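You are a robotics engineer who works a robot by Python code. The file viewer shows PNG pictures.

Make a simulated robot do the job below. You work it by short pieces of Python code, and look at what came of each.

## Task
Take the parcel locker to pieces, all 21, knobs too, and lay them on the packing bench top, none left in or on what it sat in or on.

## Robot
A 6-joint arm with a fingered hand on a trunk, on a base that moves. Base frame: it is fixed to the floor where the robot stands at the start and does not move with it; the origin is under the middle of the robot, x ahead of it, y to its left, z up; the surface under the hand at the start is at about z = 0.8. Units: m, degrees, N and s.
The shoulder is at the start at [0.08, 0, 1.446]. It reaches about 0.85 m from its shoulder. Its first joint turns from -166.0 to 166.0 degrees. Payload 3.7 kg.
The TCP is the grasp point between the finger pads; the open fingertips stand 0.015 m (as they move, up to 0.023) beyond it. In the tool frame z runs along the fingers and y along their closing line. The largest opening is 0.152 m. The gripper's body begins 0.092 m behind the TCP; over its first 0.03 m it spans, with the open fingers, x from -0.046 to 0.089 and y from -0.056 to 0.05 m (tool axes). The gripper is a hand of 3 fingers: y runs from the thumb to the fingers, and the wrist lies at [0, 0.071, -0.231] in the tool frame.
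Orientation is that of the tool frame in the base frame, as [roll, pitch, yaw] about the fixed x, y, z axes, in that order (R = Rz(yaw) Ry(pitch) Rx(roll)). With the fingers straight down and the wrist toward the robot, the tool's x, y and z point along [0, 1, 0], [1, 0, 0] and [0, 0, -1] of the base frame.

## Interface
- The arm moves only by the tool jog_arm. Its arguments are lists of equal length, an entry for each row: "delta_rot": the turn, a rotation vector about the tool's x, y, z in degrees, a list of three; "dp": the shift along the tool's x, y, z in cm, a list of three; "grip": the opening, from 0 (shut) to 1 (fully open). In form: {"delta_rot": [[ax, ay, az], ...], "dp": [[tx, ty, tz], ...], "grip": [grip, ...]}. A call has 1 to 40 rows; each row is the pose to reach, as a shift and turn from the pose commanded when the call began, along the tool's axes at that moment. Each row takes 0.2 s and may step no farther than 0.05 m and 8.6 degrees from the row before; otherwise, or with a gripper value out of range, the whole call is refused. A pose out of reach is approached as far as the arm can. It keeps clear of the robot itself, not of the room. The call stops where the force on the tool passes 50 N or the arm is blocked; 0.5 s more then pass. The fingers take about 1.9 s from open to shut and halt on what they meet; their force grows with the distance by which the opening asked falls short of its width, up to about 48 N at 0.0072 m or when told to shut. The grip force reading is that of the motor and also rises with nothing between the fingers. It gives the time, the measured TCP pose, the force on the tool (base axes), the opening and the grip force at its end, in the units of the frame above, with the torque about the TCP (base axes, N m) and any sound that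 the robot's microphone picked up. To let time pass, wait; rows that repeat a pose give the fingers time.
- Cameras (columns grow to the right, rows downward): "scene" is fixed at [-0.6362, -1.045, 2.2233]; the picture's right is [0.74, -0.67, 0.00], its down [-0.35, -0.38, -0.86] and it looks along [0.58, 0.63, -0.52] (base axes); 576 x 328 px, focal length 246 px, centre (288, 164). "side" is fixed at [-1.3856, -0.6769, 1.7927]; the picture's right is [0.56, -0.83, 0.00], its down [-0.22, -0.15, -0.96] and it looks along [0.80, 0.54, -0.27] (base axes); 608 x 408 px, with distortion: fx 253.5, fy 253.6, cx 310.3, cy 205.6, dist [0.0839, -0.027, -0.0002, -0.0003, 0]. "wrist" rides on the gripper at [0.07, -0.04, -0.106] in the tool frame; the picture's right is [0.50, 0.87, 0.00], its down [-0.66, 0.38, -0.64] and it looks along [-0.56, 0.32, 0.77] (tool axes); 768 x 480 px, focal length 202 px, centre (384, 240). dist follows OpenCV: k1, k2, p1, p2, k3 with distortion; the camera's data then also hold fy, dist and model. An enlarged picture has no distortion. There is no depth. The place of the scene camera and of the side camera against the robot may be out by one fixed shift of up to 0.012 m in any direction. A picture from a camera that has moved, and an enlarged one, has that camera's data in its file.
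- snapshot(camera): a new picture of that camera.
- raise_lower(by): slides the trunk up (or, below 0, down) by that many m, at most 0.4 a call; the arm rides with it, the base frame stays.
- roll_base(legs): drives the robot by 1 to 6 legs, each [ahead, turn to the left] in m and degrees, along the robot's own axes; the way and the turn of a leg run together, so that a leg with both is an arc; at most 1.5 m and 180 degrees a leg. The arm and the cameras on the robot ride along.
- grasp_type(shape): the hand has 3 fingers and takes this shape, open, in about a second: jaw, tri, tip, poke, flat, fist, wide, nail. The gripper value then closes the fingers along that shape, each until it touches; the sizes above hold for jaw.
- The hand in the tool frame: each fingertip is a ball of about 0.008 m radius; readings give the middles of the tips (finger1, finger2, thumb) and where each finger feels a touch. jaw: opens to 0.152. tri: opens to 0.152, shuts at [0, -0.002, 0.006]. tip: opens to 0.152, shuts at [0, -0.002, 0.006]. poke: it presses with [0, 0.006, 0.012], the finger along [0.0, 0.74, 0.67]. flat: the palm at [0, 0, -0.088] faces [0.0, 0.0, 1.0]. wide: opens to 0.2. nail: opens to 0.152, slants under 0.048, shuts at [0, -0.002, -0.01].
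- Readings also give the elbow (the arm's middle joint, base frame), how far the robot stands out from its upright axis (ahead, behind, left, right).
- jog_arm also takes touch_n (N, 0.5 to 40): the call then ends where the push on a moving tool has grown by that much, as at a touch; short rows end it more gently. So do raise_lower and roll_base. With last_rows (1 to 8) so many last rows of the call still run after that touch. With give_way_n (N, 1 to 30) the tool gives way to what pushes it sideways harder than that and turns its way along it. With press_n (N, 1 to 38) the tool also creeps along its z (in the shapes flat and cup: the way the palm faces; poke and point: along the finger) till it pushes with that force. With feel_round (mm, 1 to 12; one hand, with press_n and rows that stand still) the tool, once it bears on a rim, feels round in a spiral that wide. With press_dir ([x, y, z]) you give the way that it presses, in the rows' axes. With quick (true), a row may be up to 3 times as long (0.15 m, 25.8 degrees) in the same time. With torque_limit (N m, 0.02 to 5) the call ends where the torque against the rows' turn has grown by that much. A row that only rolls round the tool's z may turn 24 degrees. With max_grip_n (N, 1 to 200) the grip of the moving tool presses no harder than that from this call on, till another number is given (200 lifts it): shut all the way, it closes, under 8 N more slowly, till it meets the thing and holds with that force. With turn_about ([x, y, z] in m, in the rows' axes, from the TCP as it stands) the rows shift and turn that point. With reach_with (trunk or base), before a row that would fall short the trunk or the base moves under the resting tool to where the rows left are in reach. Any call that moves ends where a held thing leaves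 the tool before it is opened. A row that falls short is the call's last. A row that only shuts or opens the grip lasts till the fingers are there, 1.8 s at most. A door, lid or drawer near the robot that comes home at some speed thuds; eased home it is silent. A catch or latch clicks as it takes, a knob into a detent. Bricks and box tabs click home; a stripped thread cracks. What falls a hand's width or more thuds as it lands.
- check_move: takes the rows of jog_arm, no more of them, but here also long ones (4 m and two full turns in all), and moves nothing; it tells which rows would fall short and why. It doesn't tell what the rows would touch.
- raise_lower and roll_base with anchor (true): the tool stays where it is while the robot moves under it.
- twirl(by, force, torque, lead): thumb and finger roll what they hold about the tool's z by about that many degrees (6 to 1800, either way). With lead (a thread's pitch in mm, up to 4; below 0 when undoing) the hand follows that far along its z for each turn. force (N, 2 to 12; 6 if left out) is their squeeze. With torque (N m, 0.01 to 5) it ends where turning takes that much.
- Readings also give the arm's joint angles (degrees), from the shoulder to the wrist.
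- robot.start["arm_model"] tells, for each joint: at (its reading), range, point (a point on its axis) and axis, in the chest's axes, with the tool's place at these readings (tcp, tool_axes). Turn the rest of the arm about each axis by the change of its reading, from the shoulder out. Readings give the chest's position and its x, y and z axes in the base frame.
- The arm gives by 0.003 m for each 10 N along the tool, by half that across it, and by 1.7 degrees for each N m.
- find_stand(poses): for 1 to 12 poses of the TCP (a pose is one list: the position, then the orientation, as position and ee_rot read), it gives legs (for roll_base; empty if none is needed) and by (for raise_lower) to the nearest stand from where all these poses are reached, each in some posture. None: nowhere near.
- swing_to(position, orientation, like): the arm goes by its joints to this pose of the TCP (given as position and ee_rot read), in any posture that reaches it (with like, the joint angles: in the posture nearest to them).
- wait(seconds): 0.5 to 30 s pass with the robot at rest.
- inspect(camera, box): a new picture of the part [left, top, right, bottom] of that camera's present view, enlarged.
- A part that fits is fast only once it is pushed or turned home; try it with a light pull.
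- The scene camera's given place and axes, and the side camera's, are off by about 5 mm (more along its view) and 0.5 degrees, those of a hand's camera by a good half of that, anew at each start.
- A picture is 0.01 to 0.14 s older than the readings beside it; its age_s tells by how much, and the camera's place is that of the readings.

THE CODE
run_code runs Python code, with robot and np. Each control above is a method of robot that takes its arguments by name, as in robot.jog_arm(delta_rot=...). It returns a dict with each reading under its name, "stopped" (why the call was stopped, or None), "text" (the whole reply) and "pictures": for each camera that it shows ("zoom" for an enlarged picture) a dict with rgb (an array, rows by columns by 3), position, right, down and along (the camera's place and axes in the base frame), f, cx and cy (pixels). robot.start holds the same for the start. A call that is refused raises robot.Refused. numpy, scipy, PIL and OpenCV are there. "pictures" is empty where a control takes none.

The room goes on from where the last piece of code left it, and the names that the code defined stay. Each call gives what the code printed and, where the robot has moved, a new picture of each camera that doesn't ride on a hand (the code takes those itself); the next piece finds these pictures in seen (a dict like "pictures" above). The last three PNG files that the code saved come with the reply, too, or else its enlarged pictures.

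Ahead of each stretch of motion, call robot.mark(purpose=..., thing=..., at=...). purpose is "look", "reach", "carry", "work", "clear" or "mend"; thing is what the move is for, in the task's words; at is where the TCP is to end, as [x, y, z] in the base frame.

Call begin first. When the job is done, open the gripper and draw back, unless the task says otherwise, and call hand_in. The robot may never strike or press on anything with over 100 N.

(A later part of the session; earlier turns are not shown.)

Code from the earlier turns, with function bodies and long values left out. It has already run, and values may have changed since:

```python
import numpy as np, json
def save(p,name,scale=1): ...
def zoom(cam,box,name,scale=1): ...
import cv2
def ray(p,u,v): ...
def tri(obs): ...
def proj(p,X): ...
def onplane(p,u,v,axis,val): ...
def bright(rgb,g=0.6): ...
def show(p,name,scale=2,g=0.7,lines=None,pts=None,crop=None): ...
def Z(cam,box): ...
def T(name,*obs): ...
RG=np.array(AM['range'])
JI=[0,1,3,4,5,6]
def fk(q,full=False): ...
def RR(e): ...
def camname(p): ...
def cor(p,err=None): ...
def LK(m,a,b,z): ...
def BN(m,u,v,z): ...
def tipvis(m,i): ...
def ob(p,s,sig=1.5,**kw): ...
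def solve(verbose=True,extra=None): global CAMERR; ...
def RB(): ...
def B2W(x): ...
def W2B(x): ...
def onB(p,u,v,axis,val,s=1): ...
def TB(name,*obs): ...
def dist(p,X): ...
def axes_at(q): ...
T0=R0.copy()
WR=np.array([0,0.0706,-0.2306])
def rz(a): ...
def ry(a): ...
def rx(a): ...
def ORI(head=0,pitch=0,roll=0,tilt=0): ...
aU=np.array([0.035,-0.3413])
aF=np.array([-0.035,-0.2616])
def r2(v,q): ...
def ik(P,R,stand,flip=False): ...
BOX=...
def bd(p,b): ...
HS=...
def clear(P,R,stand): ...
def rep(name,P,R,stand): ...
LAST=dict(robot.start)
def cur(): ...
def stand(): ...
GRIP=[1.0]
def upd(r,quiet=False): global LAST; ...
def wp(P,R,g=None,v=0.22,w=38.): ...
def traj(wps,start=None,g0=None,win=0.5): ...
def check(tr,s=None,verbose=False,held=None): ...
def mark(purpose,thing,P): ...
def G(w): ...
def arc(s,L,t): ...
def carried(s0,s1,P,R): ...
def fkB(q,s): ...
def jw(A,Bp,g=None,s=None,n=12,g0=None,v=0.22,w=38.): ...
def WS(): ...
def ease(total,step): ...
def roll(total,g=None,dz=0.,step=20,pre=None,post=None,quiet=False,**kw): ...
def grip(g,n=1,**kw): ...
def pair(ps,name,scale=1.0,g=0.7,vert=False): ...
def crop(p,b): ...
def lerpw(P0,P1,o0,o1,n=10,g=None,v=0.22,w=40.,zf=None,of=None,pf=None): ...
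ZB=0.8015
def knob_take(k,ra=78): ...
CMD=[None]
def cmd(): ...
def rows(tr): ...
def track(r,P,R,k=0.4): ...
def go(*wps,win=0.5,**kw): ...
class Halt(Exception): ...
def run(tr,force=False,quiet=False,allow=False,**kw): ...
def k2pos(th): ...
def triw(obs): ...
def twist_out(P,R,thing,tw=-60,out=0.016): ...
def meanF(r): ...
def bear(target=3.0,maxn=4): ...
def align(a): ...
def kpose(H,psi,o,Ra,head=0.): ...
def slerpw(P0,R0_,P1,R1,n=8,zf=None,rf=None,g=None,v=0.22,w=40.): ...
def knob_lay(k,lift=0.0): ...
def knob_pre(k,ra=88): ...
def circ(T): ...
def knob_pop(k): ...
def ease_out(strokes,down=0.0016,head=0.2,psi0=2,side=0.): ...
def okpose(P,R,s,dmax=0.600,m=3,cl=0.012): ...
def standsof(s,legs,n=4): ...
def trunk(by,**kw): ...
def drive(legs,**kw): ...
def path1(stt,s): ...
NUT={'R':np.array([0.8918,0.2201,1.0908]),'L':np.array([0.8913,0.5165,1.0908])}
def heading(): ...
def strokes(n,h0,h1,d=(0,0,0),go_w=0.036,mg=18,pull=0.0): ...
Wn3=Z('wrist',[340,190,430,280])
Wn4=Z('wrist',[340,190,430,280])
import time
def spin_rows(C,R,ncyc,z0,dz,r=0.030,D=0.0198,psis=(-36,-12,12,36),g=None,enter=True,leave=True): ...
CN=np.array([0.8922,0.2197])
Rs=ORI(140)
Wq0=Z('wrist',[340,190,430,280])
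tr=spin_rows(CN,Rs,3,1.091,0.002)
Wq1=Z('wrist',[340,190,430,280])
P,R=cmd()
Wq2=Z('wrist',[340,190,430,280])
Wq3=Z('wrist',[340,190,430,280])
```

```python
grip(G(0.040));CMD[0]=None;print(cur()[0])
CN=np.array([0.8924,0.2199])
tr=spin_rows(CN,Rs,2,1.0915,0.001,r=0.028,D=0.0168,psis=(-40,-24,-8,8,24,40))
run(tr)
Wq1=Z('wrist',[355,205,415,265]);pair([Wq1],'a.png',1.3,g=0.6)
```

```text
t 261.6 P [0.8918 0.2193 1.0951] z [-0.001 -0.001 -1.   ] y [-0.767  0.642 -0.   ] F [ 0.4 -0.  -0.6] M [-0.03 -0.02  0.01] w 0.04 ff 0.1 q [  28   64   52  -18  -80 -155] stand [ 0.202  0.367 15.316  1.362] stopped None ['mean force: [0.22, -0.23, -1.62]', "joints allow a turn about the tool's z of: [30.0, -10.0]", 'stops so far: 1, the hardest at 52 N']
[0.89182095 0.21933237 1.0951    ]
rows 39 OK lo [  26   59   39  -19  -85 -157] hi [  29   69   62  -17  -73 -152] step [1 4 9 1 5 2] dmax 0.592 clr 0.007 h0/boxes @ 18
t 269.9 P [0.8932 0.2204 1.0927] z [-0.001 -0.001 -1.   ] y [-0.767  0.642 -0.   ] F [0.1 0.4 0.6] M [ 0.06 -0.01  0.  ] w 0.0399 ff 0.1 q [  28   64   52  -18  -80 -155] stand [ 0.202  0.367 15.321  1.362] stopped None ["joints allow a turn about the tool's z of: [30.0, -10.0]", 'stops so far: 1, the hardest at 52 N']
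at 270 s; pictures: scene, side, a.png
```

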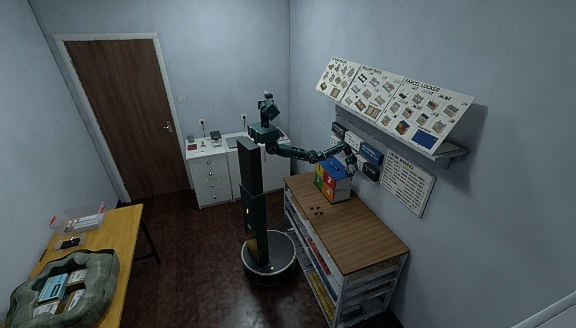

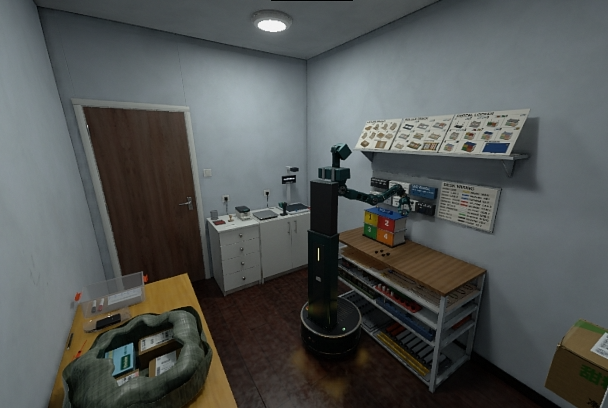

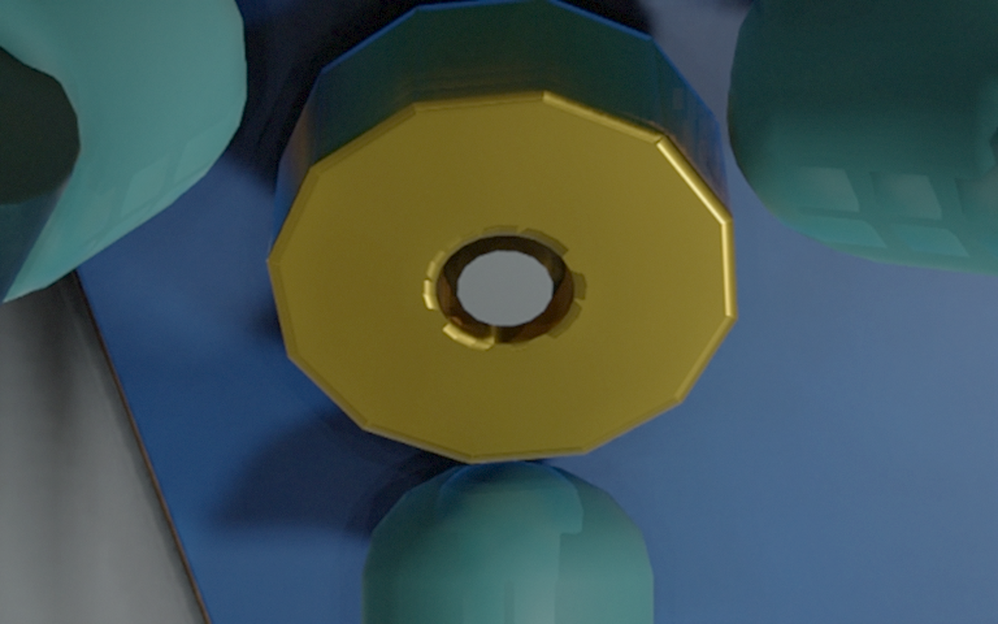

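```python
def stir(CN,Rs,z0,D=0.0155,psis=(-48,-29,-10,10,29,48),dz=0.001,n=2):
    tr=spin_rows(CN,Rs,n,z0,dz,r=0.028,D=D,psis=psis)
    return run(tr,force=True)
stir(CN,Rs,1.092)
Wq2=Z('wrist',[355,205,415,265])
stir(CN,Rs,1.093)
Wq3=Z('wrist',[355,205,415,265]);pair([Wq2,Wq3],'a.png',1.0,g=0.6)
```

```text
rows 39 OK lo [  26   59   37  -19  -85 -157] hi [  30   70   63  -16  -71 -152] step [ 2  5 11  1  6  3] dmax 0.595 clr 0.005 h0/boxes @ 18
t 278.2 P [0.8917 0.2211 1.0921] z [ 0.    -0.002 -1.   ] y [-0.767  0.642 -0.002] F [0.3 0.2 0.2] M [ 0.04 -0.01  0.04] w 0.0398 ff 0.2 q [  28   63   53  -18  -80 -155] stand [ 0.202  0.367 15.316  1.362] stopped None ["joints allow a turn about the tool's z of: [30.0, -10.0]", 'stops so far: 1, the hardest at 52 N']
rows 39 OK lo [  26   59   37  -19  -85 -157] hi [  30   70   63  -16  -71 -152] step [ 2  5 11  1  6  3] dmax 0.595 clr 0.005 h0/boxes @ 18
t 286.5 P [0.8932 0.2187 1.0949] z [-0.001 -0.001 -1.   ] y [-0.767  0.642 -0.   ] F [-0.5  0.8 -0.6] M [-0.    0.01 -0.05] w 0.0389 ff 0.1 q [  28   64   52  -18  -80 -155] stand [ 0.202  0.367 15.321  1.362] stopped None ["joints allow a turn about the tool's z of: [30.0, -10.0]", 'stops so far: 1, the hardest at 52 N']
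at 286 s; pictures: scene, side, a.png
```

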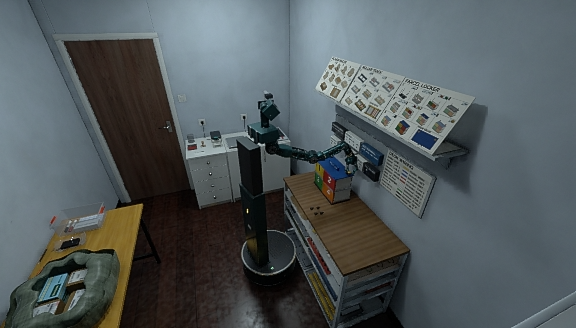

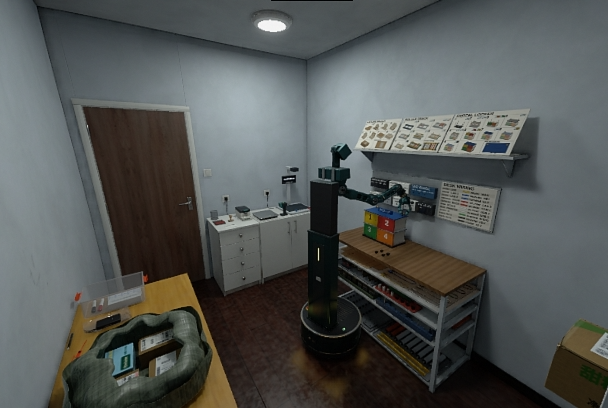

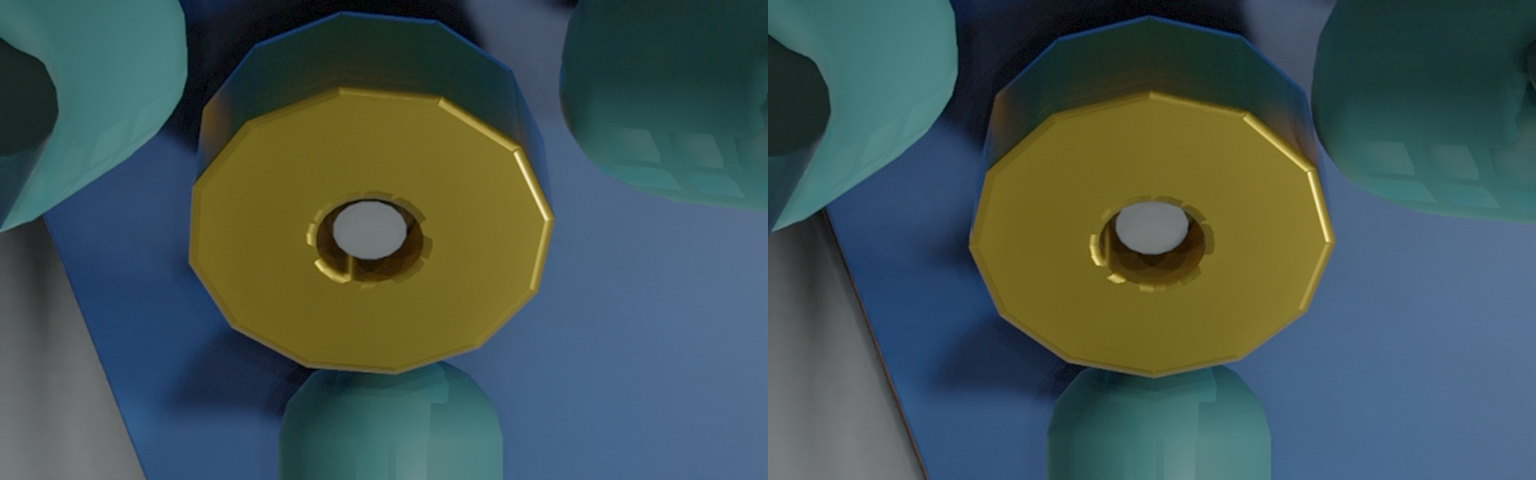

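```python
def pulltest(h=0.022):
    grip(0.,2,max_grip_n=18)
    zs=[0.002,0.005,0.008,0.012,0.016,0.02,h]
    r=upd(robot.jog_arm(delta_rot=[[0,0,0]]*len(zs),dp=[[0,0,-100*z] for z in zs],grip=[0]*len(zs),touch_n=5));CMD[0]=None
    return r
r=pulltest()
Wq3=Z('wrist',[340,190,430,280]);pair([Wq3],'a.png',1.0,g=0.6);show(Z('scene',[335,160,365,185]),'b.png',g=0.5)
```

```text
t 287.6 P [0.8933 0.2188 1.0944] z [-0.004 -0.002 -1.   ] y [-0.767  0.642  0.002] F [-0.6  0.1  1.1] M [-0.01 -0.    0.  ] w 0.0248 ff 12.6 q [  28   64   52  -18  -80 -155] stand [ 0.202  0.367 15.316  1.362] stopped None ['mean force: [-0.17, 0.12, 0.12]', 'touch: [[0.0121, 0.0079, 0.0043], [-0.0142, 0.0076, 0.0058], [-0.001, -0.0134, 0.0055]]', "joints allow a turn about the tool's z of: [30.0, -10.0]", 'stops so far: 1, the hardest at 52 N']
t 288.7 P [0.8934 0.2187 1.0946] z [-0.002 -0.    -1.   ] y [-0.767  0.642  0.002] F [-1.9 -0.3 -0.2] M [0.02 0.01 0.03] w 0.0249 ff 14.1 q [  28   64   52  -18  -80 -155] stand [ 0.202  0.367 15.31   1.362] stopped stopped in row 3: the force on the tool changed by as much as was asked; the commanded pose now lies on the row's line, as far along as the tool got ['touch: [[0.0116, 0.0076, 0.006], [-0.0143, 0.0071, 0.0059], [0.0, -0.0143, 0.0049]]', "joints allow a turn about the tool's z of: [30.0, -10.0]", 'stops so far: 1, the hardest at 52 N', "stopped in row 3: the force on the tool changed by as much as was asked; the commanded pose now lies on the row's line, as far along as the tool got"]
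at 289 s; pictures: scene, side, a.png, b.png
```

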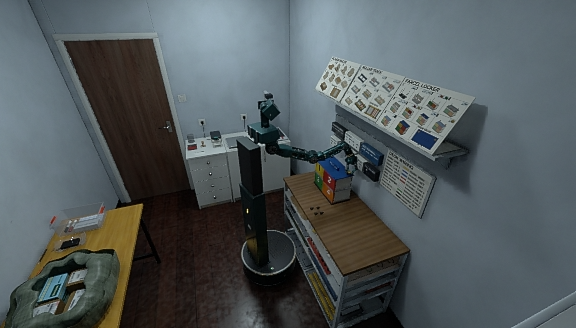

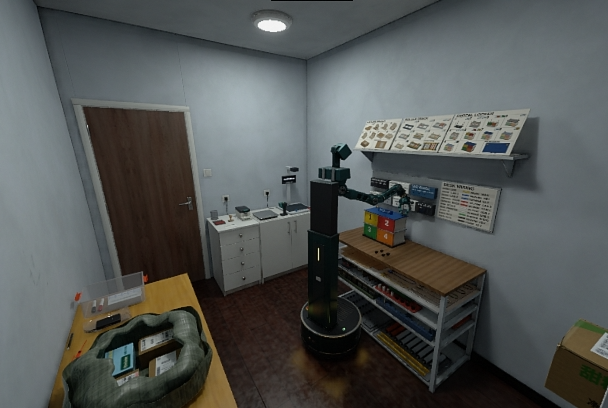

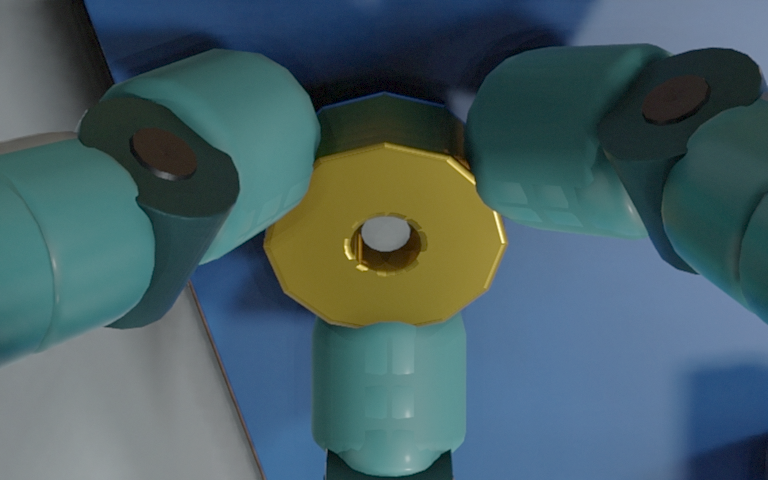

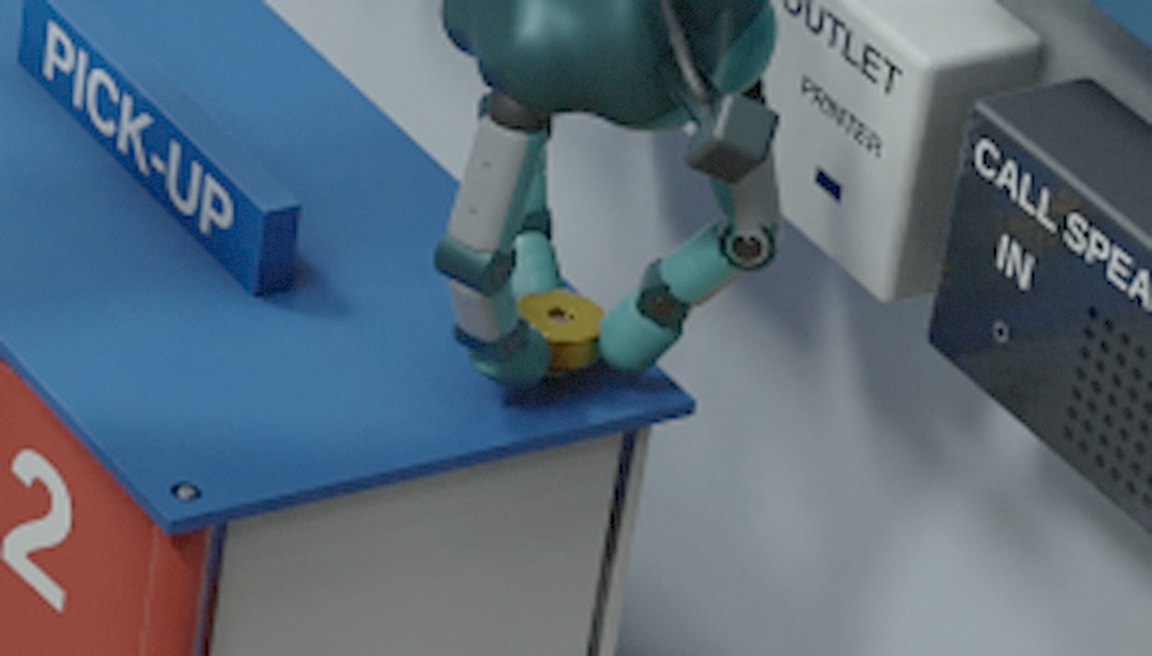

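```python
def nut_px(p):
    im=np.asarray(p['rgb']).astype(float);m=(im[...,0]>im[...,2]*2.2+25)&(im[...,1]>im[...,2]*1.8+15)&(im[...,0]>im[...,1]*0.95)
    m=cv2.morphologyEx(m.astype(np.uint8),cv2.MORPH_OPEN,np.ones((5,5),np.uint8))
    cs,_=cv2.findContours(m,cv2.RETR_EXTERNAL,cv2.CHAIN_APPROX_NONE);c=max(cs,key=cv2.contourArea);h=cv2.convexHull(c)
    M=cv2.moments(h);return M['m10']/M['m00'],M['m01']/M['m00'],M['m00']
def nut_top(p,C):
    "height of the nut's top from a wrist picture: the ray through its middle, at the rod's axis"
    u,v,a=nut_px(p);o,d=ray(cor(p),u,v);o=W2B(o);d=W2B(d);t=((C-o[:2])@d[:2])/(d[:2]@d[:2]);return (o+t*d)[2]
for W in (Wq0,Wq1,Wq2): print(np.round(nut_px(W)),round(nut_top(W,CN),4))
grip(G(0.040));CMD[0]=None
Ws=[]
for i in range(3):
    stir(CN,Rs,1.094+0.0014*i,dz=0.0014);W=Z('wrist',[355,205,415,265]);Ws.append(W);print('top',round(nut_top(W,CN),4))
pair(Ws,'a.png',0.7,g=0.6);show(Z('side',[398,205,412,220]),'b.png',g=0.5)
```

```text
[  382.   203. 34612.] 1.0903
[  388.   211. 78522.] 1.0899
[  369.   229. 79148.] 1.092
t 289.9 P [0.8922 0.2187 1.0947] z [-0.001 -0.001 -1.   ] y [-0.767  0.642 -0.   ] F [0.5 0.4 0.7] M [ 0.02  0.03 -0.02] w 0.0396 ff 0.1 q [  28   64   52  -18  -80 -155] stand [ 0.202  0.367 15.316  1.362] stopped None ['mean force: [-0.36, 0.32, -0.98]', "joints allow a turn about the tool's z of: [30.0, -10.0]", 'stops so far: 1, the hardest at 52 N']
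rows 39 OK lo [  26   59   37  -19  -86 -157] hi [  30   70   63  -16  -72 -152] step [ 2  5 11  1  6  3] dmax 0.594 clr 0.005 h0/boxes @ 18
t 298.2 P [0.8925 0.2201 1.0951] z [-0.  0. -1.] y [-0.767  0.642  0.   ] F [ 1.  -0.3 -0.5] M [ 0.02 -0.    0.  ] w 0.0386 ff 0.0 q [  28   64   52  -18  -80 -155] stand [ 0.202  0.367 15.327  1.362] stopped None ["joints allow a turn about the tool's z of: [30.0, -10.0]", 'stops so far: 1, the hardest at 52 N']
top 1.0944
rows 39 OK lo [  26   59   37  -19  -86 -157] hi [  30   71   63  -16  -72 -152] step [ 2  5 11  1  6  3] dmax 0.595 clr 0.005 h0/boxes @ 18
t 306.6 P [0.894  0.2213 1.0968] z [-0.001 -0.001 -1.   ] y [-0.765  0.643  0.   ] F [ 0.3 -0.2  0. ] M [ 0.01 -0.01  0.  ] w 0.0401 ff 0.1 q [  28   64   52  -18  -80 -155] stand [ 0.203  0.366 15.333  1.362] stopped None ["joints allow a turn about the tool's z of: [30.0, -10.0]", 'stops so far: 1, the hardest at 52 N']
top 1.0931
rows 39 OK lo [  26   59   38  -19  -86 -158] hi [  30   70   63  -16  -72 -152] step [ 2  5 11  1  6  3] dmax 0.594 clr 0.005 h0/boxes @ 18
t 314.9 P [0.89   0.221  1.0983] z [-0.  0. -1.] y [-0.767  0.642  0.   ] F [ 0.6  0.3 -0.7] M [0.01 0.01 0.03] w 0.0394 ff 0.0 q [  28   63   54  -18  -81 -155] stand [ 0.202  0.367 15.321  1.362] stopped None ["joints allow a turn about the tool's z of: [40.0, -10.0]", 'stops so far: 1, the hardest at 52 N']
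top 1.0936
at 315 s; pictures: scene, side, a.png, b.png
```

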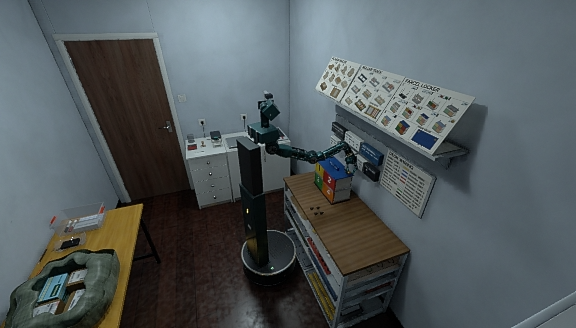

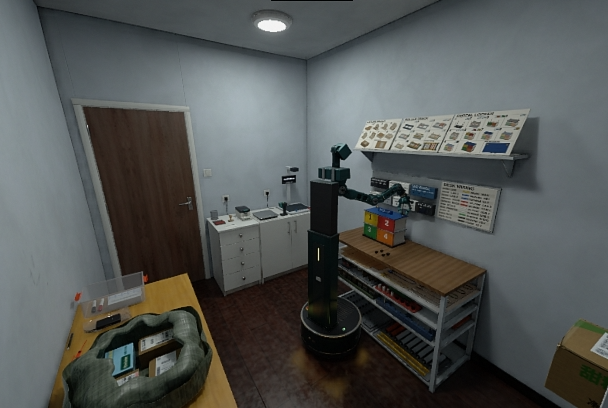

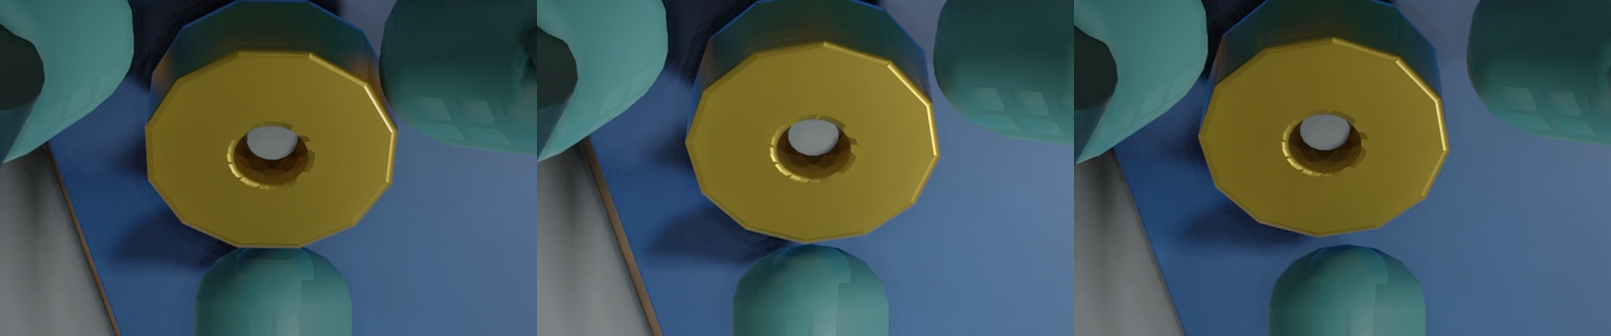

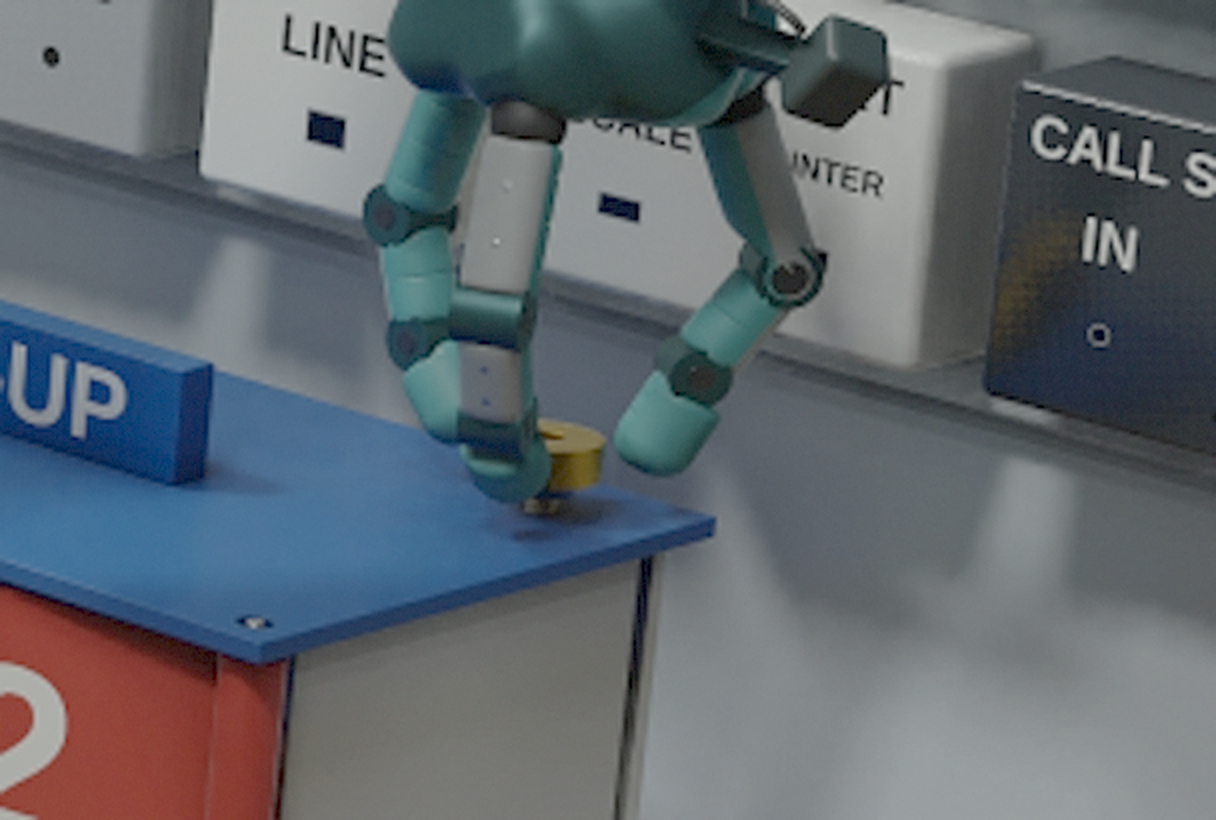

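```python
go(wp(np.r_[CN,1.0955],ORI(125)),win=0.3)
grip(0.,2,max_grip_n=22);print(circ(LAST['touch']))
zs=[0.001,0.003,0.006,0.009,0.012,0.016,0.020,0.024];an=[-4,-9,-14,-18,-21,-23,-24,-25]
r=upd(robot.jog_arm(delta_rot=[[0,0,a] for a in an],dp=[[0,0,-100*z] for z in zs],grip=[0]*len(zs),touch_n=8));CMD[0]=None
Wq3=Z('wrist',[340,190,430,280]);pair([Wq3],'a.png',1.0,g=0.6);show(Z('side',[398,205,412,220]),'b.png',g=0.5)
```

```text
rows 4 OK lo [  26   64   45  -27  -82 -153] hi [  27   67   52  -19  -81 -139] step [1 1 3 3 1 6] dmax 0.584 clr 0.027 h0/boxes @ 0
t 316.2 P [0.8924 0.2183 1.0957] z [-0.001  0.004 -1.   ] y [-0.57   0.822  0.003] F [-0.3 -0.1  0.7] M [-0.03 -0.   -0.01] w 0.0407 ff 0.1 q [  26   67   44  -27  -82 -139] stand [ 0.202  0.366 15.31   1.362] stopped None ["joints allow a turn about the tool's z of: [20.0, -30.0]", 'stops so far: 1, the hardest at 52 N']
t 317.6 P [0.8929 0.2183 1.0955] z [-0.002  0.005 -1.   ] y [-0.571  0.821  0.005] F [ 0.2  0.4 -0.1] M [ 0.04  0.02 -0.04] w 0.0268 ff 15.6 q [  26   67   44  -27  -82 -139] stand [ 0.203  0.367 15.316  1.362] stopped None ['mean force: [-0.08, 0.28, 0.33]', 'touch: [[0.0118, 0.0074, 0.0047], [-0.0129, 0.0088, 0.0049], [0.0005, -0.0137, 0.0051]]', "joints allow a turn about the tool's z of: [20.0, -30.0]", 'stops so far: 1, the hardest at 52 N']
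[-0.00097148  0.00066387]
t 319.7 P [0.8941 0.2185 1.1204] z [-0.002  0.001 -1.   ] y [-0.863  0.505  0.002] F [ 0.2 -0.  -0.7] M [ 0.04 -0.01 -0.02] w 0.0257 ff 22.2 q [  29   65   55  -11  -81 -165] stand [ 0.202  0.367 15.31   1.362] stopped None ['touch: [[0.0126, 0.0088, 0.0071], [-0.0122, 0.0088, 0.0059], [0.0012, -0.013, 0.0052]]', "joints allow a turn about the tool's z of: [40.0, 0.0]", 'stops so far: 1, the hardest at 52 N']
at 320 s; pictures: scene, side, a.png, b.png
```

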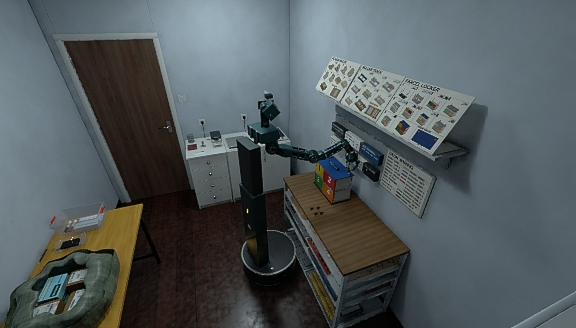

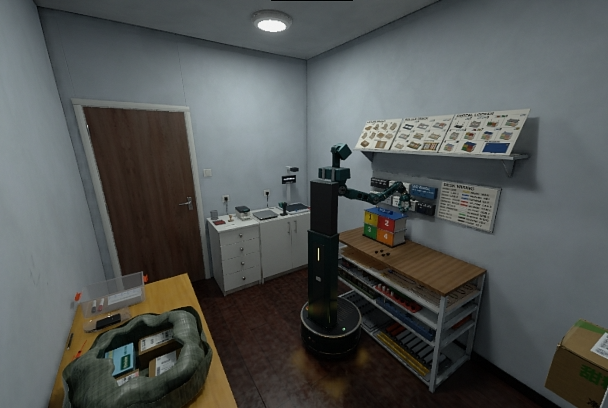

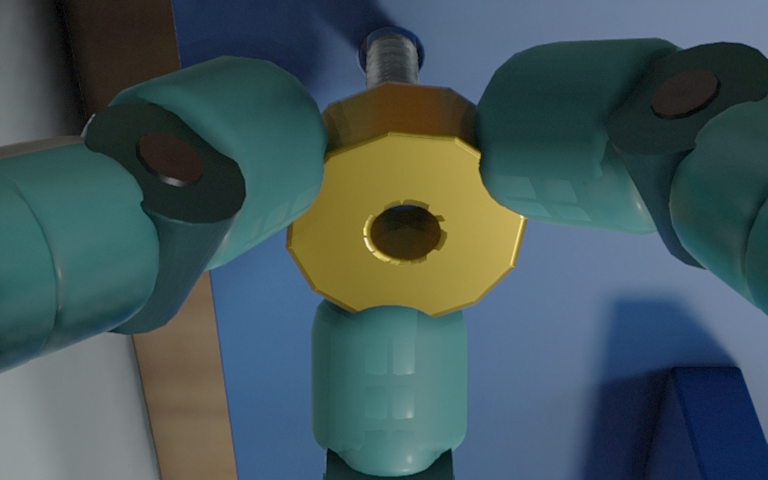

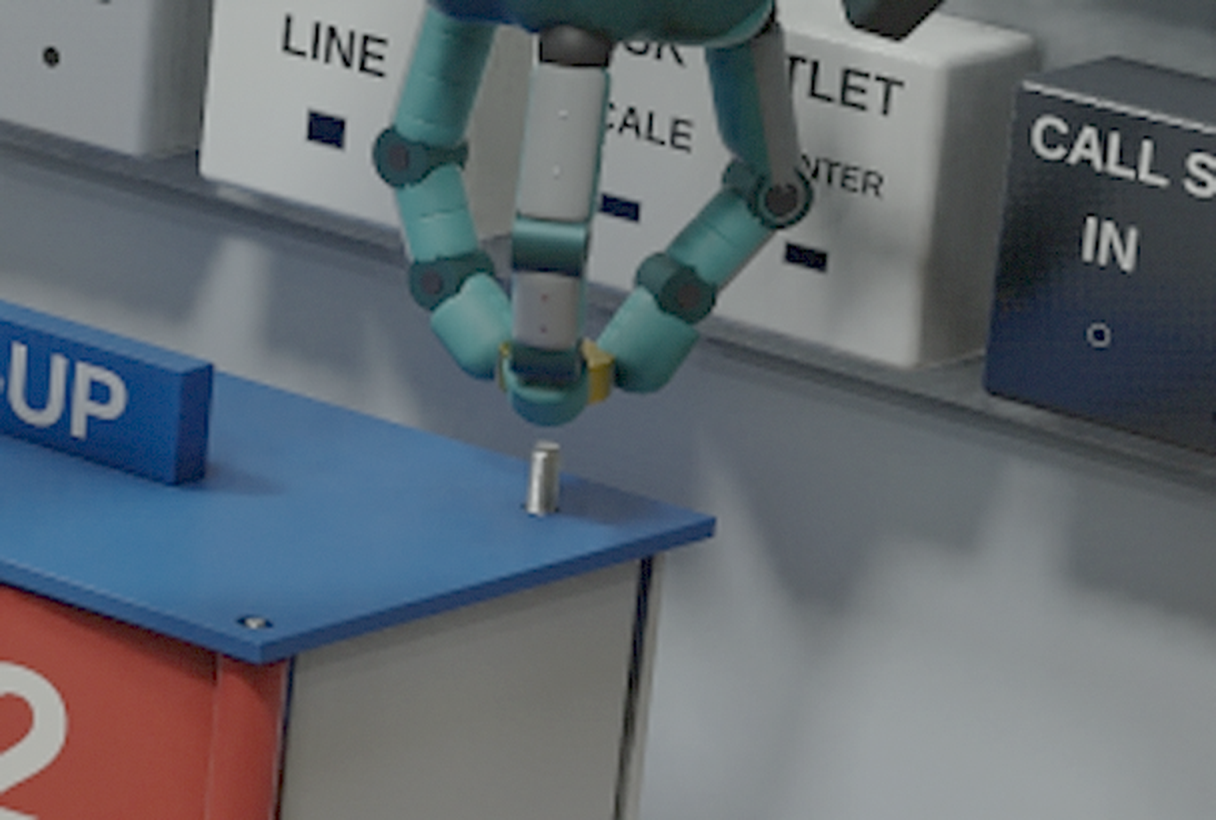

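```python
HSF=[((0,0,0.003),0.02)]
def tipclear(tr,boxes=('locker',),rad=0.04):
    return min((bd(P+R@[0,0,0.0],BOX[k])-rad,i) for i,(P,R,g) in enumerate(tr) for k in boxes)
NP={'R':np.array([0.508,0.120]),'L':np.array([0.508,0.186])}
P,R=cmd();RN=ORI(106);Pp=np.r_[NP['R'],ZB+0.019]
Pm=np.array([0.76,0.125,1.10]);Rm=ORI(128)
w=slerpw(P,R,Pm,Rm,n=4,zf=lambda t:t**3)+jw((Pm,Rm),(Pp+[0.003,0,0.04],RN),n=8)+[wp(Pp+[0,0,0.008],RN,v=0.08)]
tr=traj(w,start=cmd());check(tr,verbose=True);print(tipclear(tr[4:]))
```

```text
[0.887 0.213 1.12 ] [  29   64   57  -11  -83 -165] 0.565 0.030 h0/boxes
[0.866 0.199 1.12 ] [  31   61   64  -12  -87 -164] 0.550 0.051 h0/boxes
[0.834 0.176 1.117] [  34   57   73  -14  -92 -164] 0.528 0.084 h0/boxes
[0.8   0.153 1.112] [  37   53   81  -15  -96 -163] 0.507 0.105 h1/locker
[0.769 0.132 1.097] [  40   49   87  -17  -98 -162] 0.490 0.096 h1/locker
[0.743 0.117 1.071] [  42   44   91  -17  -98 -161] 0.477 0.079 h1/locker
[0.718 0.107 1.038] [  44   39   94  -18  -95 -160] 0.467 0.061 h1/locker
[0.692 0.1   1.005] [  46   33   96  -18  -93 -159] 0.458 0.057 h1/locker
[0.665 0.096 0.975] [  48   28   99  -18  -91 -157] 0.448 0.069 h1/locker
[0.635 0.095 0.947] [  50   22  102  -18  -88 -156] 0.439 0.089 h2/locker
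[0.603 0.098 0.92 ] [  52   17  105  -19  -86 -155] 0.428 0.113 h2/locker
[0.57  0.103 0.896] [  55   11  108  -19  -83 -153] 0.417 0.126 elbow/column
[0.537 0.112 0.875] [  57    5  110  -19  -80 -152] 0.407 0.105 elbow/column
[0.517 0.118 0.857] [  58    1  111  -20  -77 -151] 0.404 0.092 elbow/column
[0.509 0.12  0.841] [  59   -1  109  -20  -74 -150] 0.410 0.086 elbow/column
[0.508 0.12  0.832] [  59   -1  108  -20  -72 -149] 0.417 0.085 elbow/column
[0.508 0.12  0.828] [  59   -1  107  -20  -71 -149] 0.419 0.085 elbow/column
rows 17 OK lo [  29   -1   57  -20  -98 -165] hi [  59   64  111  -11  -71 -149] step [3 6 9 2 5 1] dmax 0.565 clr 0.030 h0/boxes @ 0
(np.float64(0.02023380651672154), 0)
at 320 s; pictures: none, as the robot has not moved
```

```python
def nut_set(n,R):
    Pp=np.r_[NP[n],ZB+0.012]
    r=go(wp(Pp,R,v=0.025),win=0.2,touch_n=3,allow=True)
    P,R=cmd();mark('clear',{'R':'right nut','L':'left nut'}[n],P+[0,0,0.06])
    tr=[(P+[0,0,0.001],R,G(0.034)),(P+[0,0,0.002],R,G(0.040)),(P+[0,0,0.003],R,G(0.040))]+traj([wp(P+[0,0,0.03],R,v=0.08),wp(P+[0,0,0.06],R,v=0.18)],start=(P+[0,0,0.003],R),g0=G(0.040))
    run(tr)
mark('carry','right nut',Pp)
go(*w)
nut_set('R',RN)
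Sk=Z('scene',[295,180,345,222]);show(Sk,'b.png',g=0.5)
```

```text
rows 17 OK lo [  29   -1   57  -20  -98 -165] hi [  59   64  111  -11  -71 -149] step [3 6 9 2 5 1] dmax 0.565 clr 0.030 h0/boxes @ 0
t 323.6 P [0.5065 0.1187 0.8278] z [-0.003 -0.001 -1.   ] y [-0.276  0.961  0.   ] F [ 0.3 -0.5 -0.3] M [0.02 0.02 0.  ] w 0.0262 ff 15.5 q [  59   -1  107  -20  -71 -149] stand [ 0.202  0.367 15.316  1.362] stopped None ['touch: [[0.0127, 0.0079, 0.0058], [-0.0118, 0.0076, 0.005], [0.0014, -0.0137, 0.0047]]', "joints allow a turn about the tool's z of: [80.0, -10.0]", 'stops so far: 1, the hardest at 52 N']
rows 4 OK lo [  59   -1  104  -20  -71 -149] hi [  59   -1  107  -20  -68 -148] step [0 0 1 0 1 0] dmax 0.430 clr 0.075 h0/bench @ 3
t 325.0 P [0.5098 0.1183 0.8181] z [-0.003 -0.003 -1.   ] y [-0.276  0.961 -0.002] F [ 0.7 -0.1  0.8] M [ 0.02 -0.01  0.01] w 0.0265 ff 18.8 q [  59   -1  105  -20  -69 -148] stand [ 0.202  0.367 15.316  1.362] stopped stopped in row 4: the force on the tool changed by as much as was asked; the commanded pose now lies on the row's line, as far along as the tool got ['touch: [[0.013, 0.0076, 0.0052], [-0.0121, 0.0072, 0.0055], [0.0008, -0.0133, 0.0047]]', "joints allow a turn about the tool's z of: [80.0, -10.0]", 'stops so far: 1, the hardest at 52 N', "stopped in row 4: the force on the tool changed by as much as was asked; the commanded pose now lies on the row's line, as far along as the tool got"]
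rows 8 OK lo [  59   -1  105  -21  -81 -153] hi [  59    1  116  -19  -69 -148] step [0 1 4 0 4 2] dmax 0.428 clr 0.080 h0/bench @ 0
t 327.6 P [0.5079 0.1198 0.8769] z [ 0.002  0.004 -1.   ] y [-0.275  0.961  0.003] F [0.2 0.3 0.8] M [0.01 0.01 0.  ] w 0.041 ff 0.0 q [  60    1  116  -19  -81 -153] stand [ 0.202  0.366 15.316  1.362] stopped None ["joints allow a turn about the tool's z of: [60.0, -10.0]", 'stops so far: 1, the hardest at 52 N']
at 328 s; pictures: scene, side, b.png
```

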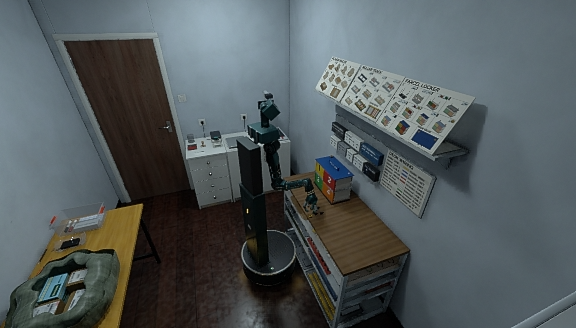

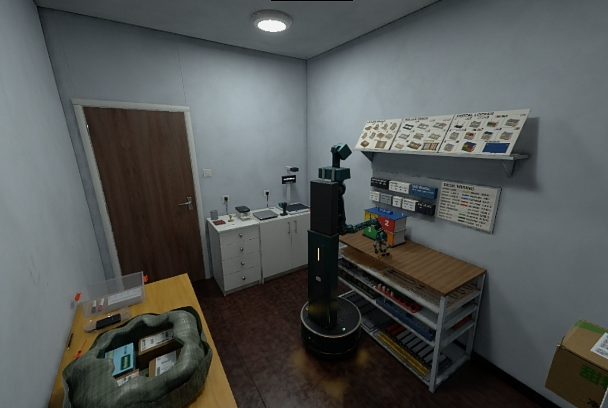

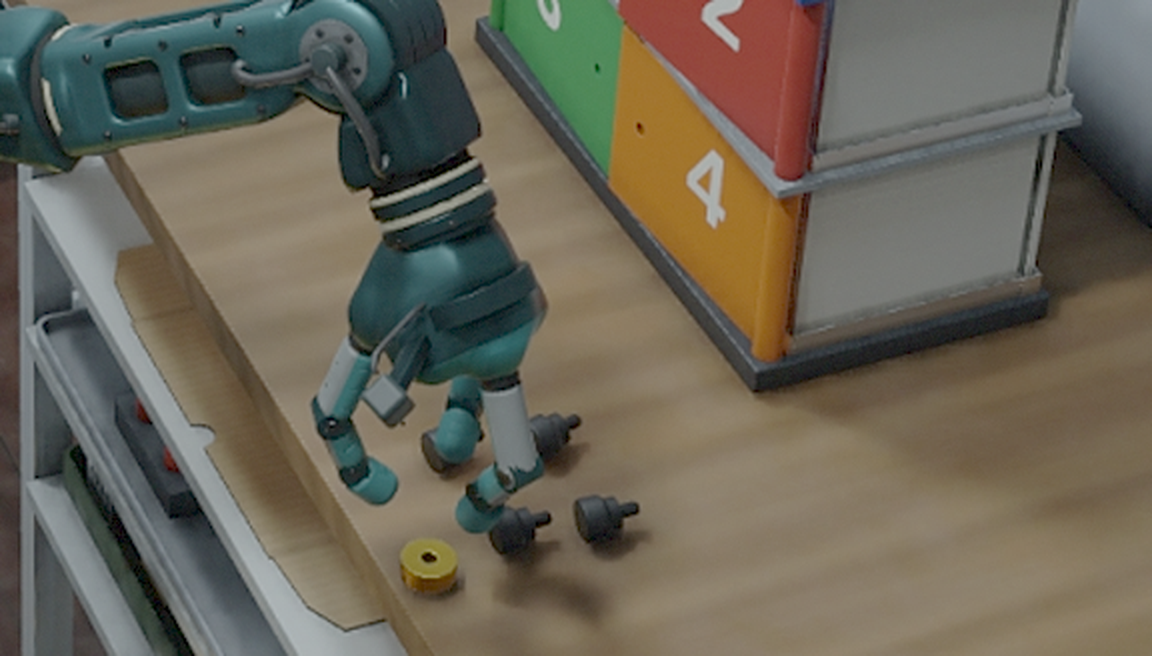

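```python
from scipy.optimize import minimize
from scipy.interpolate import BSpline
def vry(a):
    c,s=np.cos(a),np.sin(a);M=np.zeros(a.shape+(3,3));M[...,0,0]=c;M[...,0,2]=s;M[...,2,0]=-s;M[...,2,2]=c;M[...,1,1]=1;return M
def vrz(a):
    c,s=np.cos(a),np.sin(a);M=np.zeros(a.shape+(3,3));M[...,0,0]=c;M[...,0,1]=-s;M[...,1,0]=s;M[...,1,1]=c;M[...,2,2]=1;return M
def vfk(Q,s):
    q=np.radians(Q);S=np.array([s[0],s[1],s[3]])+rz(s[2])@[0.0799,0,0]
    R1=vrz(np.radians(s[2])-q[...,0]);R2=R1@vry(-q[...,1]);R4=R1@vry(-q[...,1]-q[...,2])
    E=S+R2@np.array([aU[0],0,aU[1]]);W=E+R4@np.array([aF[0],0,aF[1]])
    R=R4@vrz(-q[...,3])@vry(-q[...,4])@vrz(-q[...,5])@T0
    return W-R@WR,R,S,E,W
def handsph(w):
    r=w/2+0.008;o=list(HS)
    for a in np.radians([30,150,270]):
        d=np.array([np.cos(a),np.sin(a),0])
        o+=[(d*(r+0.002)+[0,0,0.003],0.011),(d*(0.043+r*0.33)+[0,0,-0.043],0.013),(d*(0.024+r*0.68)+[0,0,-0.019],0.011)]
    return np.array([c for c,_ in o],float),np.array([x for _,x in o])
OB={'bench':([0.484,-0.425,0.0],[1.03,0.732,0.803]),'locker':([0.722,0.188,0.8],[0.927,0.549,1.074]),'sign':([0.823,0.289,1.0],[0.837,0.448,1.107]),
    'rodR':([0.888,0.216,0.8],[0.896,0.224,1.093]),'rodL':([0.876,0.501,0.8],[0.907,0.532,1.093]),
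    'boxes':([0.971,0.0,1.105],[1.03,0.705,1.35]),'wall':([1.015,-2,0],[1.2,2,2.5]),'pshelf':([0.815,-0.52,1.62],[1.03,0.85,2.0]),
    'small':([0.49,0.10,0.8],[0.63,0.20,0.826])}
def vclear(Q,s,w,held=None):
    P,R,S,E,W=vfk(Q,s);C,rad=handsph(w)
    if held is not None: C=np.r_[C,held];rad=np.r_[rad,np.full(len(held),0.004)]
    X=P[...,None,:]+np.einsum('...ij,kj->...ki',R,C)
    A=np.stack([E+(W-E)*t for t in (0,.25,.5,.75)]+[S+(E-S)*t for t in (.5,.75)],-2)
    X=np.concatenate([X,A],-2);rad=np.r_[rad,0.06,0.05,0.045,0.045,0.06,0.06]
    lo=np.array([b[0] for b in OB.values()]);hi=np.array([b[1] for b in OB.values()])
    D=np.maximum(lo-X[...,None,:],X[...,None,:]-hi);sd=np.linalg.norm(np.maximum(D,0),axis=-1)+np.minimum(D.max(-1),0)-rad[:,None]
    El=(E-[s[0],s[1],0])@rz(s[2]);col=np.linalg.norm(np.maximum(np.maximum([-0.17,-0.11]-El[...,:2],El[...,:2]-[-0.05,0.11]),0),axis=-1)-0.06
    if held is not None:   # held thing against the arm
        Hh=X[...,len(C)-len(held):len(C),:];own=(np.linalg.norm(Hh[...,None,:]-A[...,None,:,:],axis=-1)-0.065).min((-1,-2));col=np.minimum(col,own)
    return sd,col,P,R
def plan(A,Bp,s=None,w=0.04,held=None,margin=0.028,K=4,N=26,via=None,g=None,g0=None,v=0.22,wr=40.,quiet=False):
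    s=s or stand();qa=ik(np.array(A[0],float),A[1],s)[0][JI];qb=ik(np.array(Bp[0],float),Bp[1],s)[0][JI]
    n=K+2;kn=np.r_[[0]*3,np.linspace(0,1,n-2),[1]*3];tt=np.linspace(0,1,N)
    Bm=BSpline(kn,np.eye(n),3)(tt);gre=np.array([kn[i+1:i+4].mean() for i in range(n)])
    sd0,c0,_,_=vclear(np.array([qa,qb]),s,w,held)
    mg=np.minimum(margin,np.minimum(sd0[0][None]+0.12*tt[:,None,None],sd0[1][None]+0.12*(1-tt)[:,None,None]))
    lo=np.minimum(RG[JI,0]+4,np.minimum(qa,qb));hi=np.maximum(RG[JI,1]-4,np.maximum(qa,qb));lo[2]=min(28,qa[2],qb[2]);hi[4]=max(-14,qa[4],qb[4])
    def cost(Xs):
        Cc=np.concatenate([np.broadcast_to(qa,Xs.shape[:-2]+(1,6)),Xs,np.broadcast_to(qb,Xs.shape[:-2]+(1,6))],-2);Q=Bm@Cc
        sd,col,P,R=vclear(Q,s,w,held)
        c=N*(np.diff(P,axis=-2)**2).sum((-1,-2))*6+N*(np.diff(np.radians(Q),axis=-2)**2).sum((-1,-2))*0.06+N*(np.diff(R,axis=-3)**2).sum((-1,-2,-3))*0.06
        c=c+N**3*(np.diff(P,2,axis=-2)**2).sum((-1,-2))*0.06
        c=c+4000*(np.maximum(mg-sd,0)**2).sum((-1,-2,-3))+4000*(np.maximum(0.03-col,0)**2).sum(-1)
        return c+0.05*((np.maximum(lo-Q,0)+np.maximum(Q-hi,0))**2).sum((-1,-2))
    def fg(x):
        e=1e-3;Xs=np.r_[x[None],x[None]+np.eye(len(x))*e];c=cost(Xs.reshape(-1,K,6)*10);return c[0],(c[1:]-c[0])/e
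    X0=qa+(qb-qa)*gre[1:-1,None]
    if via is not None:
        qv=ik(np.array(via[0],float),via[1],s)[0][JI];X0=np.array([np.interp(gre[1:-1],[0,.5,1],[qa[j],qv[j],qb[j]]) for j in range(6)]).T
    r=minimize(fg,X0.ravel()/10,jac=True,method='L-BFGS-B',options=dict(maxiter=90))
    Q=Bm@np.r_[qa[None],r.x.reshape(K,6)*10,qb[None]];sd,col,P,R=vclear(Q,s,w,held)
    i=np.unravel_index(np.argmin(sd),sd.shape)
    if not quiet: print('plan cost %.2f len %.2f clr %.3f (%s, sphere %d, at %d) own %.3f'%(r.fun,np.linalg.norm(np.diff(P,axis=0),axis=1).sum(),sd.min(),list(OB)[i[2]],i[1],i[0],col.min()),'zmax %.3f'%P[:,2].max())
    ea=np.array(A[0])-P[0];eb=np.array(Bp[0])-P[-1];g0=GRIP[0] if g0 is None else g0
    return [wp(P[i]+ea*(1-tt[i])+eb*tt[i],R[i] if i<N-1 else Bp[1],None if g is None else g0+(g-g0)*min(1,1.5*tt[i]),v,wr) for i in range(1,N)]
q=ik(*cur(),stand())[0][JI];print(vfk(q[None],stand())[0],cur()[0])
t0=time.time();w=plan(cmd(),(NUT['L']+[0,0,0.035],ORI(129)),g=G(0.046));print(time.time()-t0)
check(traj(w,start=cmd()),verbose=True)
```

```text
[[0.50789983 0.11983895 0.8769    ]] [0.50789983 0.11983895 0.8769    ]
plan cost 4.12 len 0.72 clr 0.020 (rodL, sphere 12, at 25) own 0.091 zmax 1.152
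3.130335569381714
[0.513 0.119 0.885] [  58    2  116  -20  -83 -153] 0.384 0.095 elbow/column
[0.527 0.12  0.906] [  56    5  118  -21  -87 -153] 0.378 0.105 elbow/column
[0.548 0.121 0.938] [  54   10  119  -22  -94 -154] 0.372 0.124 elbow/column
[0.571 0.122 0.972] [  51   15  120  -23  -99 -155] 0.367 0.132 h1/locker
[0.595 0.125 1.005] [  49   20  121  -24 -103 -156] 0.366 0.116 h1/locker
[0.62  0.13  1.038] [  46   25  121  -25 -106 -156] 0.366 0.106 h1/locker
[0.646 0.138 1.068] [  43   30  120  -26 -109 -157] 0.369 0.104 h1/locker
[0.673 0.153 1.095] [  40   34  118  -28 -110 -157] 0.376 0.106 h1/locker
[0.7   0.174 1.117] [  35   38  115  -30 -111 -157] 0.387 0.113 h0/locker
[0.725 0.201 1.132] [  30   42  112  -33 -111 -157] 0.401 0.122 h1/locker
[0.75  0.231 1.141] [  26   45  107  -35 -111 -156] 0.419 0.129 h1/locker
[0.773 0.265 1.147] [  21   48  101  -37 -111 -154] 0.440 0.135 h1/locker
[0.795 0.301 1.15 ] [  17   51   94  -38 -110 -151] 0.465 0.131 h0/boxes
[0.815 0.338 1.152] [  13   55   86  -39 -110 -147] 0.492 0.106 h0/boxes
[0.833 0.376 1.152] [   9   59   76  -38 -109 -142] 0.520 0.085 h0/boxes
[0.849 0.414 1.15 ] [   6   64   66  -38 -107 -136] 0.546 0.066 h0/boxes
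[0.864 0.452 1.144] [   3   68   55  -37 -104 -130] 0.568 0.050 h0/boxes
[0.878 0.487 1.136] [   0   71   44  -36  -98 -124] 0.585 0.038 h0/boxes
[0.888 0.509 1.129] [  -2   74   37  -37  -94 -119] 0.594 0.030 h0/boxes
[0.891 0.517 1.126] [  -3   74   35  -37  -92 -118] 0.597 0.028 h0/boxes
rows 20 OK lo [  -3    2   35  -39 -111 -157] hi [  58   74  121  -20  -83 -118] step [ 5  5 11  3  6  6] dmax 0.597 clr 0.028 h0/boxes @ 19
at 328 s; pictures: none, as the robot has not moved
```

```python
mark('reach','left nut',NUT['L'])
go(*w)
Wi=Z('wrist',[300,110,470,290]);u_,v_,a_=nut_px(Wi);print(u_,v_,onB(Wi,u_,v_+1.5,2,1.09));show(Wi,'a.png',1.2,g=0.6)
OB.pop('rodL')
for h in (140,144,148,152):
  for ps in ((-48,-29,-10,10,29,48),(-42,-25,-8,8,25,42)):
    tr=spin_rows(NUT['L'][:2],ORI(h),1,1.092,0,r=0.028,D=0.0155,psis=ps);Q=np.array([ik(P,R,stand())[0][JI] for P,R,g in tr])
    sd=vclear(Q,stand(),0.04)[0][...,list(OB).index('boxes')];print(h,ps[0],'d %.3f'%max(ik(P,R,stand())[1] for P,R,g in tr),np.round(sd.min(0)[[0,5,13]],3))
```

```text
rows 20 OK lo [  -3    2   35  -39 -111 -157] hi [  58   74  121  -20  -83 -118] step [ 5  5 11  3  6  6] dmax 0.597 clr 0.028 h0/boxes @ 19
t 332.0 P [0.8906 0.5181 1.1283] z [-0.    -0.002 -1.   ] y [-0.633  0.774 -0.002] F [-0.3 -0.4  0. ] M [-0.02 -0.02  0.01] w 0.0467 ff 0.0 q [  -3   74   37  -37  -93 -119] stand [ 0.202  0.367 15.316  1.362] stopped None ["joints allow a turn about the tool's z of: [10.0, -50.0]", 'stops so far: 1, the hardest at 52 N']
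372.7524744442642 243.76805127373032 [0.8938416  0.51634441 1.09      ]
140 -48 d 0.604 [0.005 0.058 0.006]
140 -42 d 0.603 [0.006 0.059 0.008]
144 -48 d 0.601 [0.004 0.051 0.004]
144 -42 d 0.599 [0.006 0.053 0.005]
148 -48 d 0.597 [0.004 0.045 0.001]
148 -42 d 0.596 [0.005 0.047 0.003]
152 -48 d 0.594 [ 0.003  0.039 -0.   ]
152 -42 d 0.593 [0.005 0.041 0.001]
at 332 s; pictures: scene, side, a.png
```

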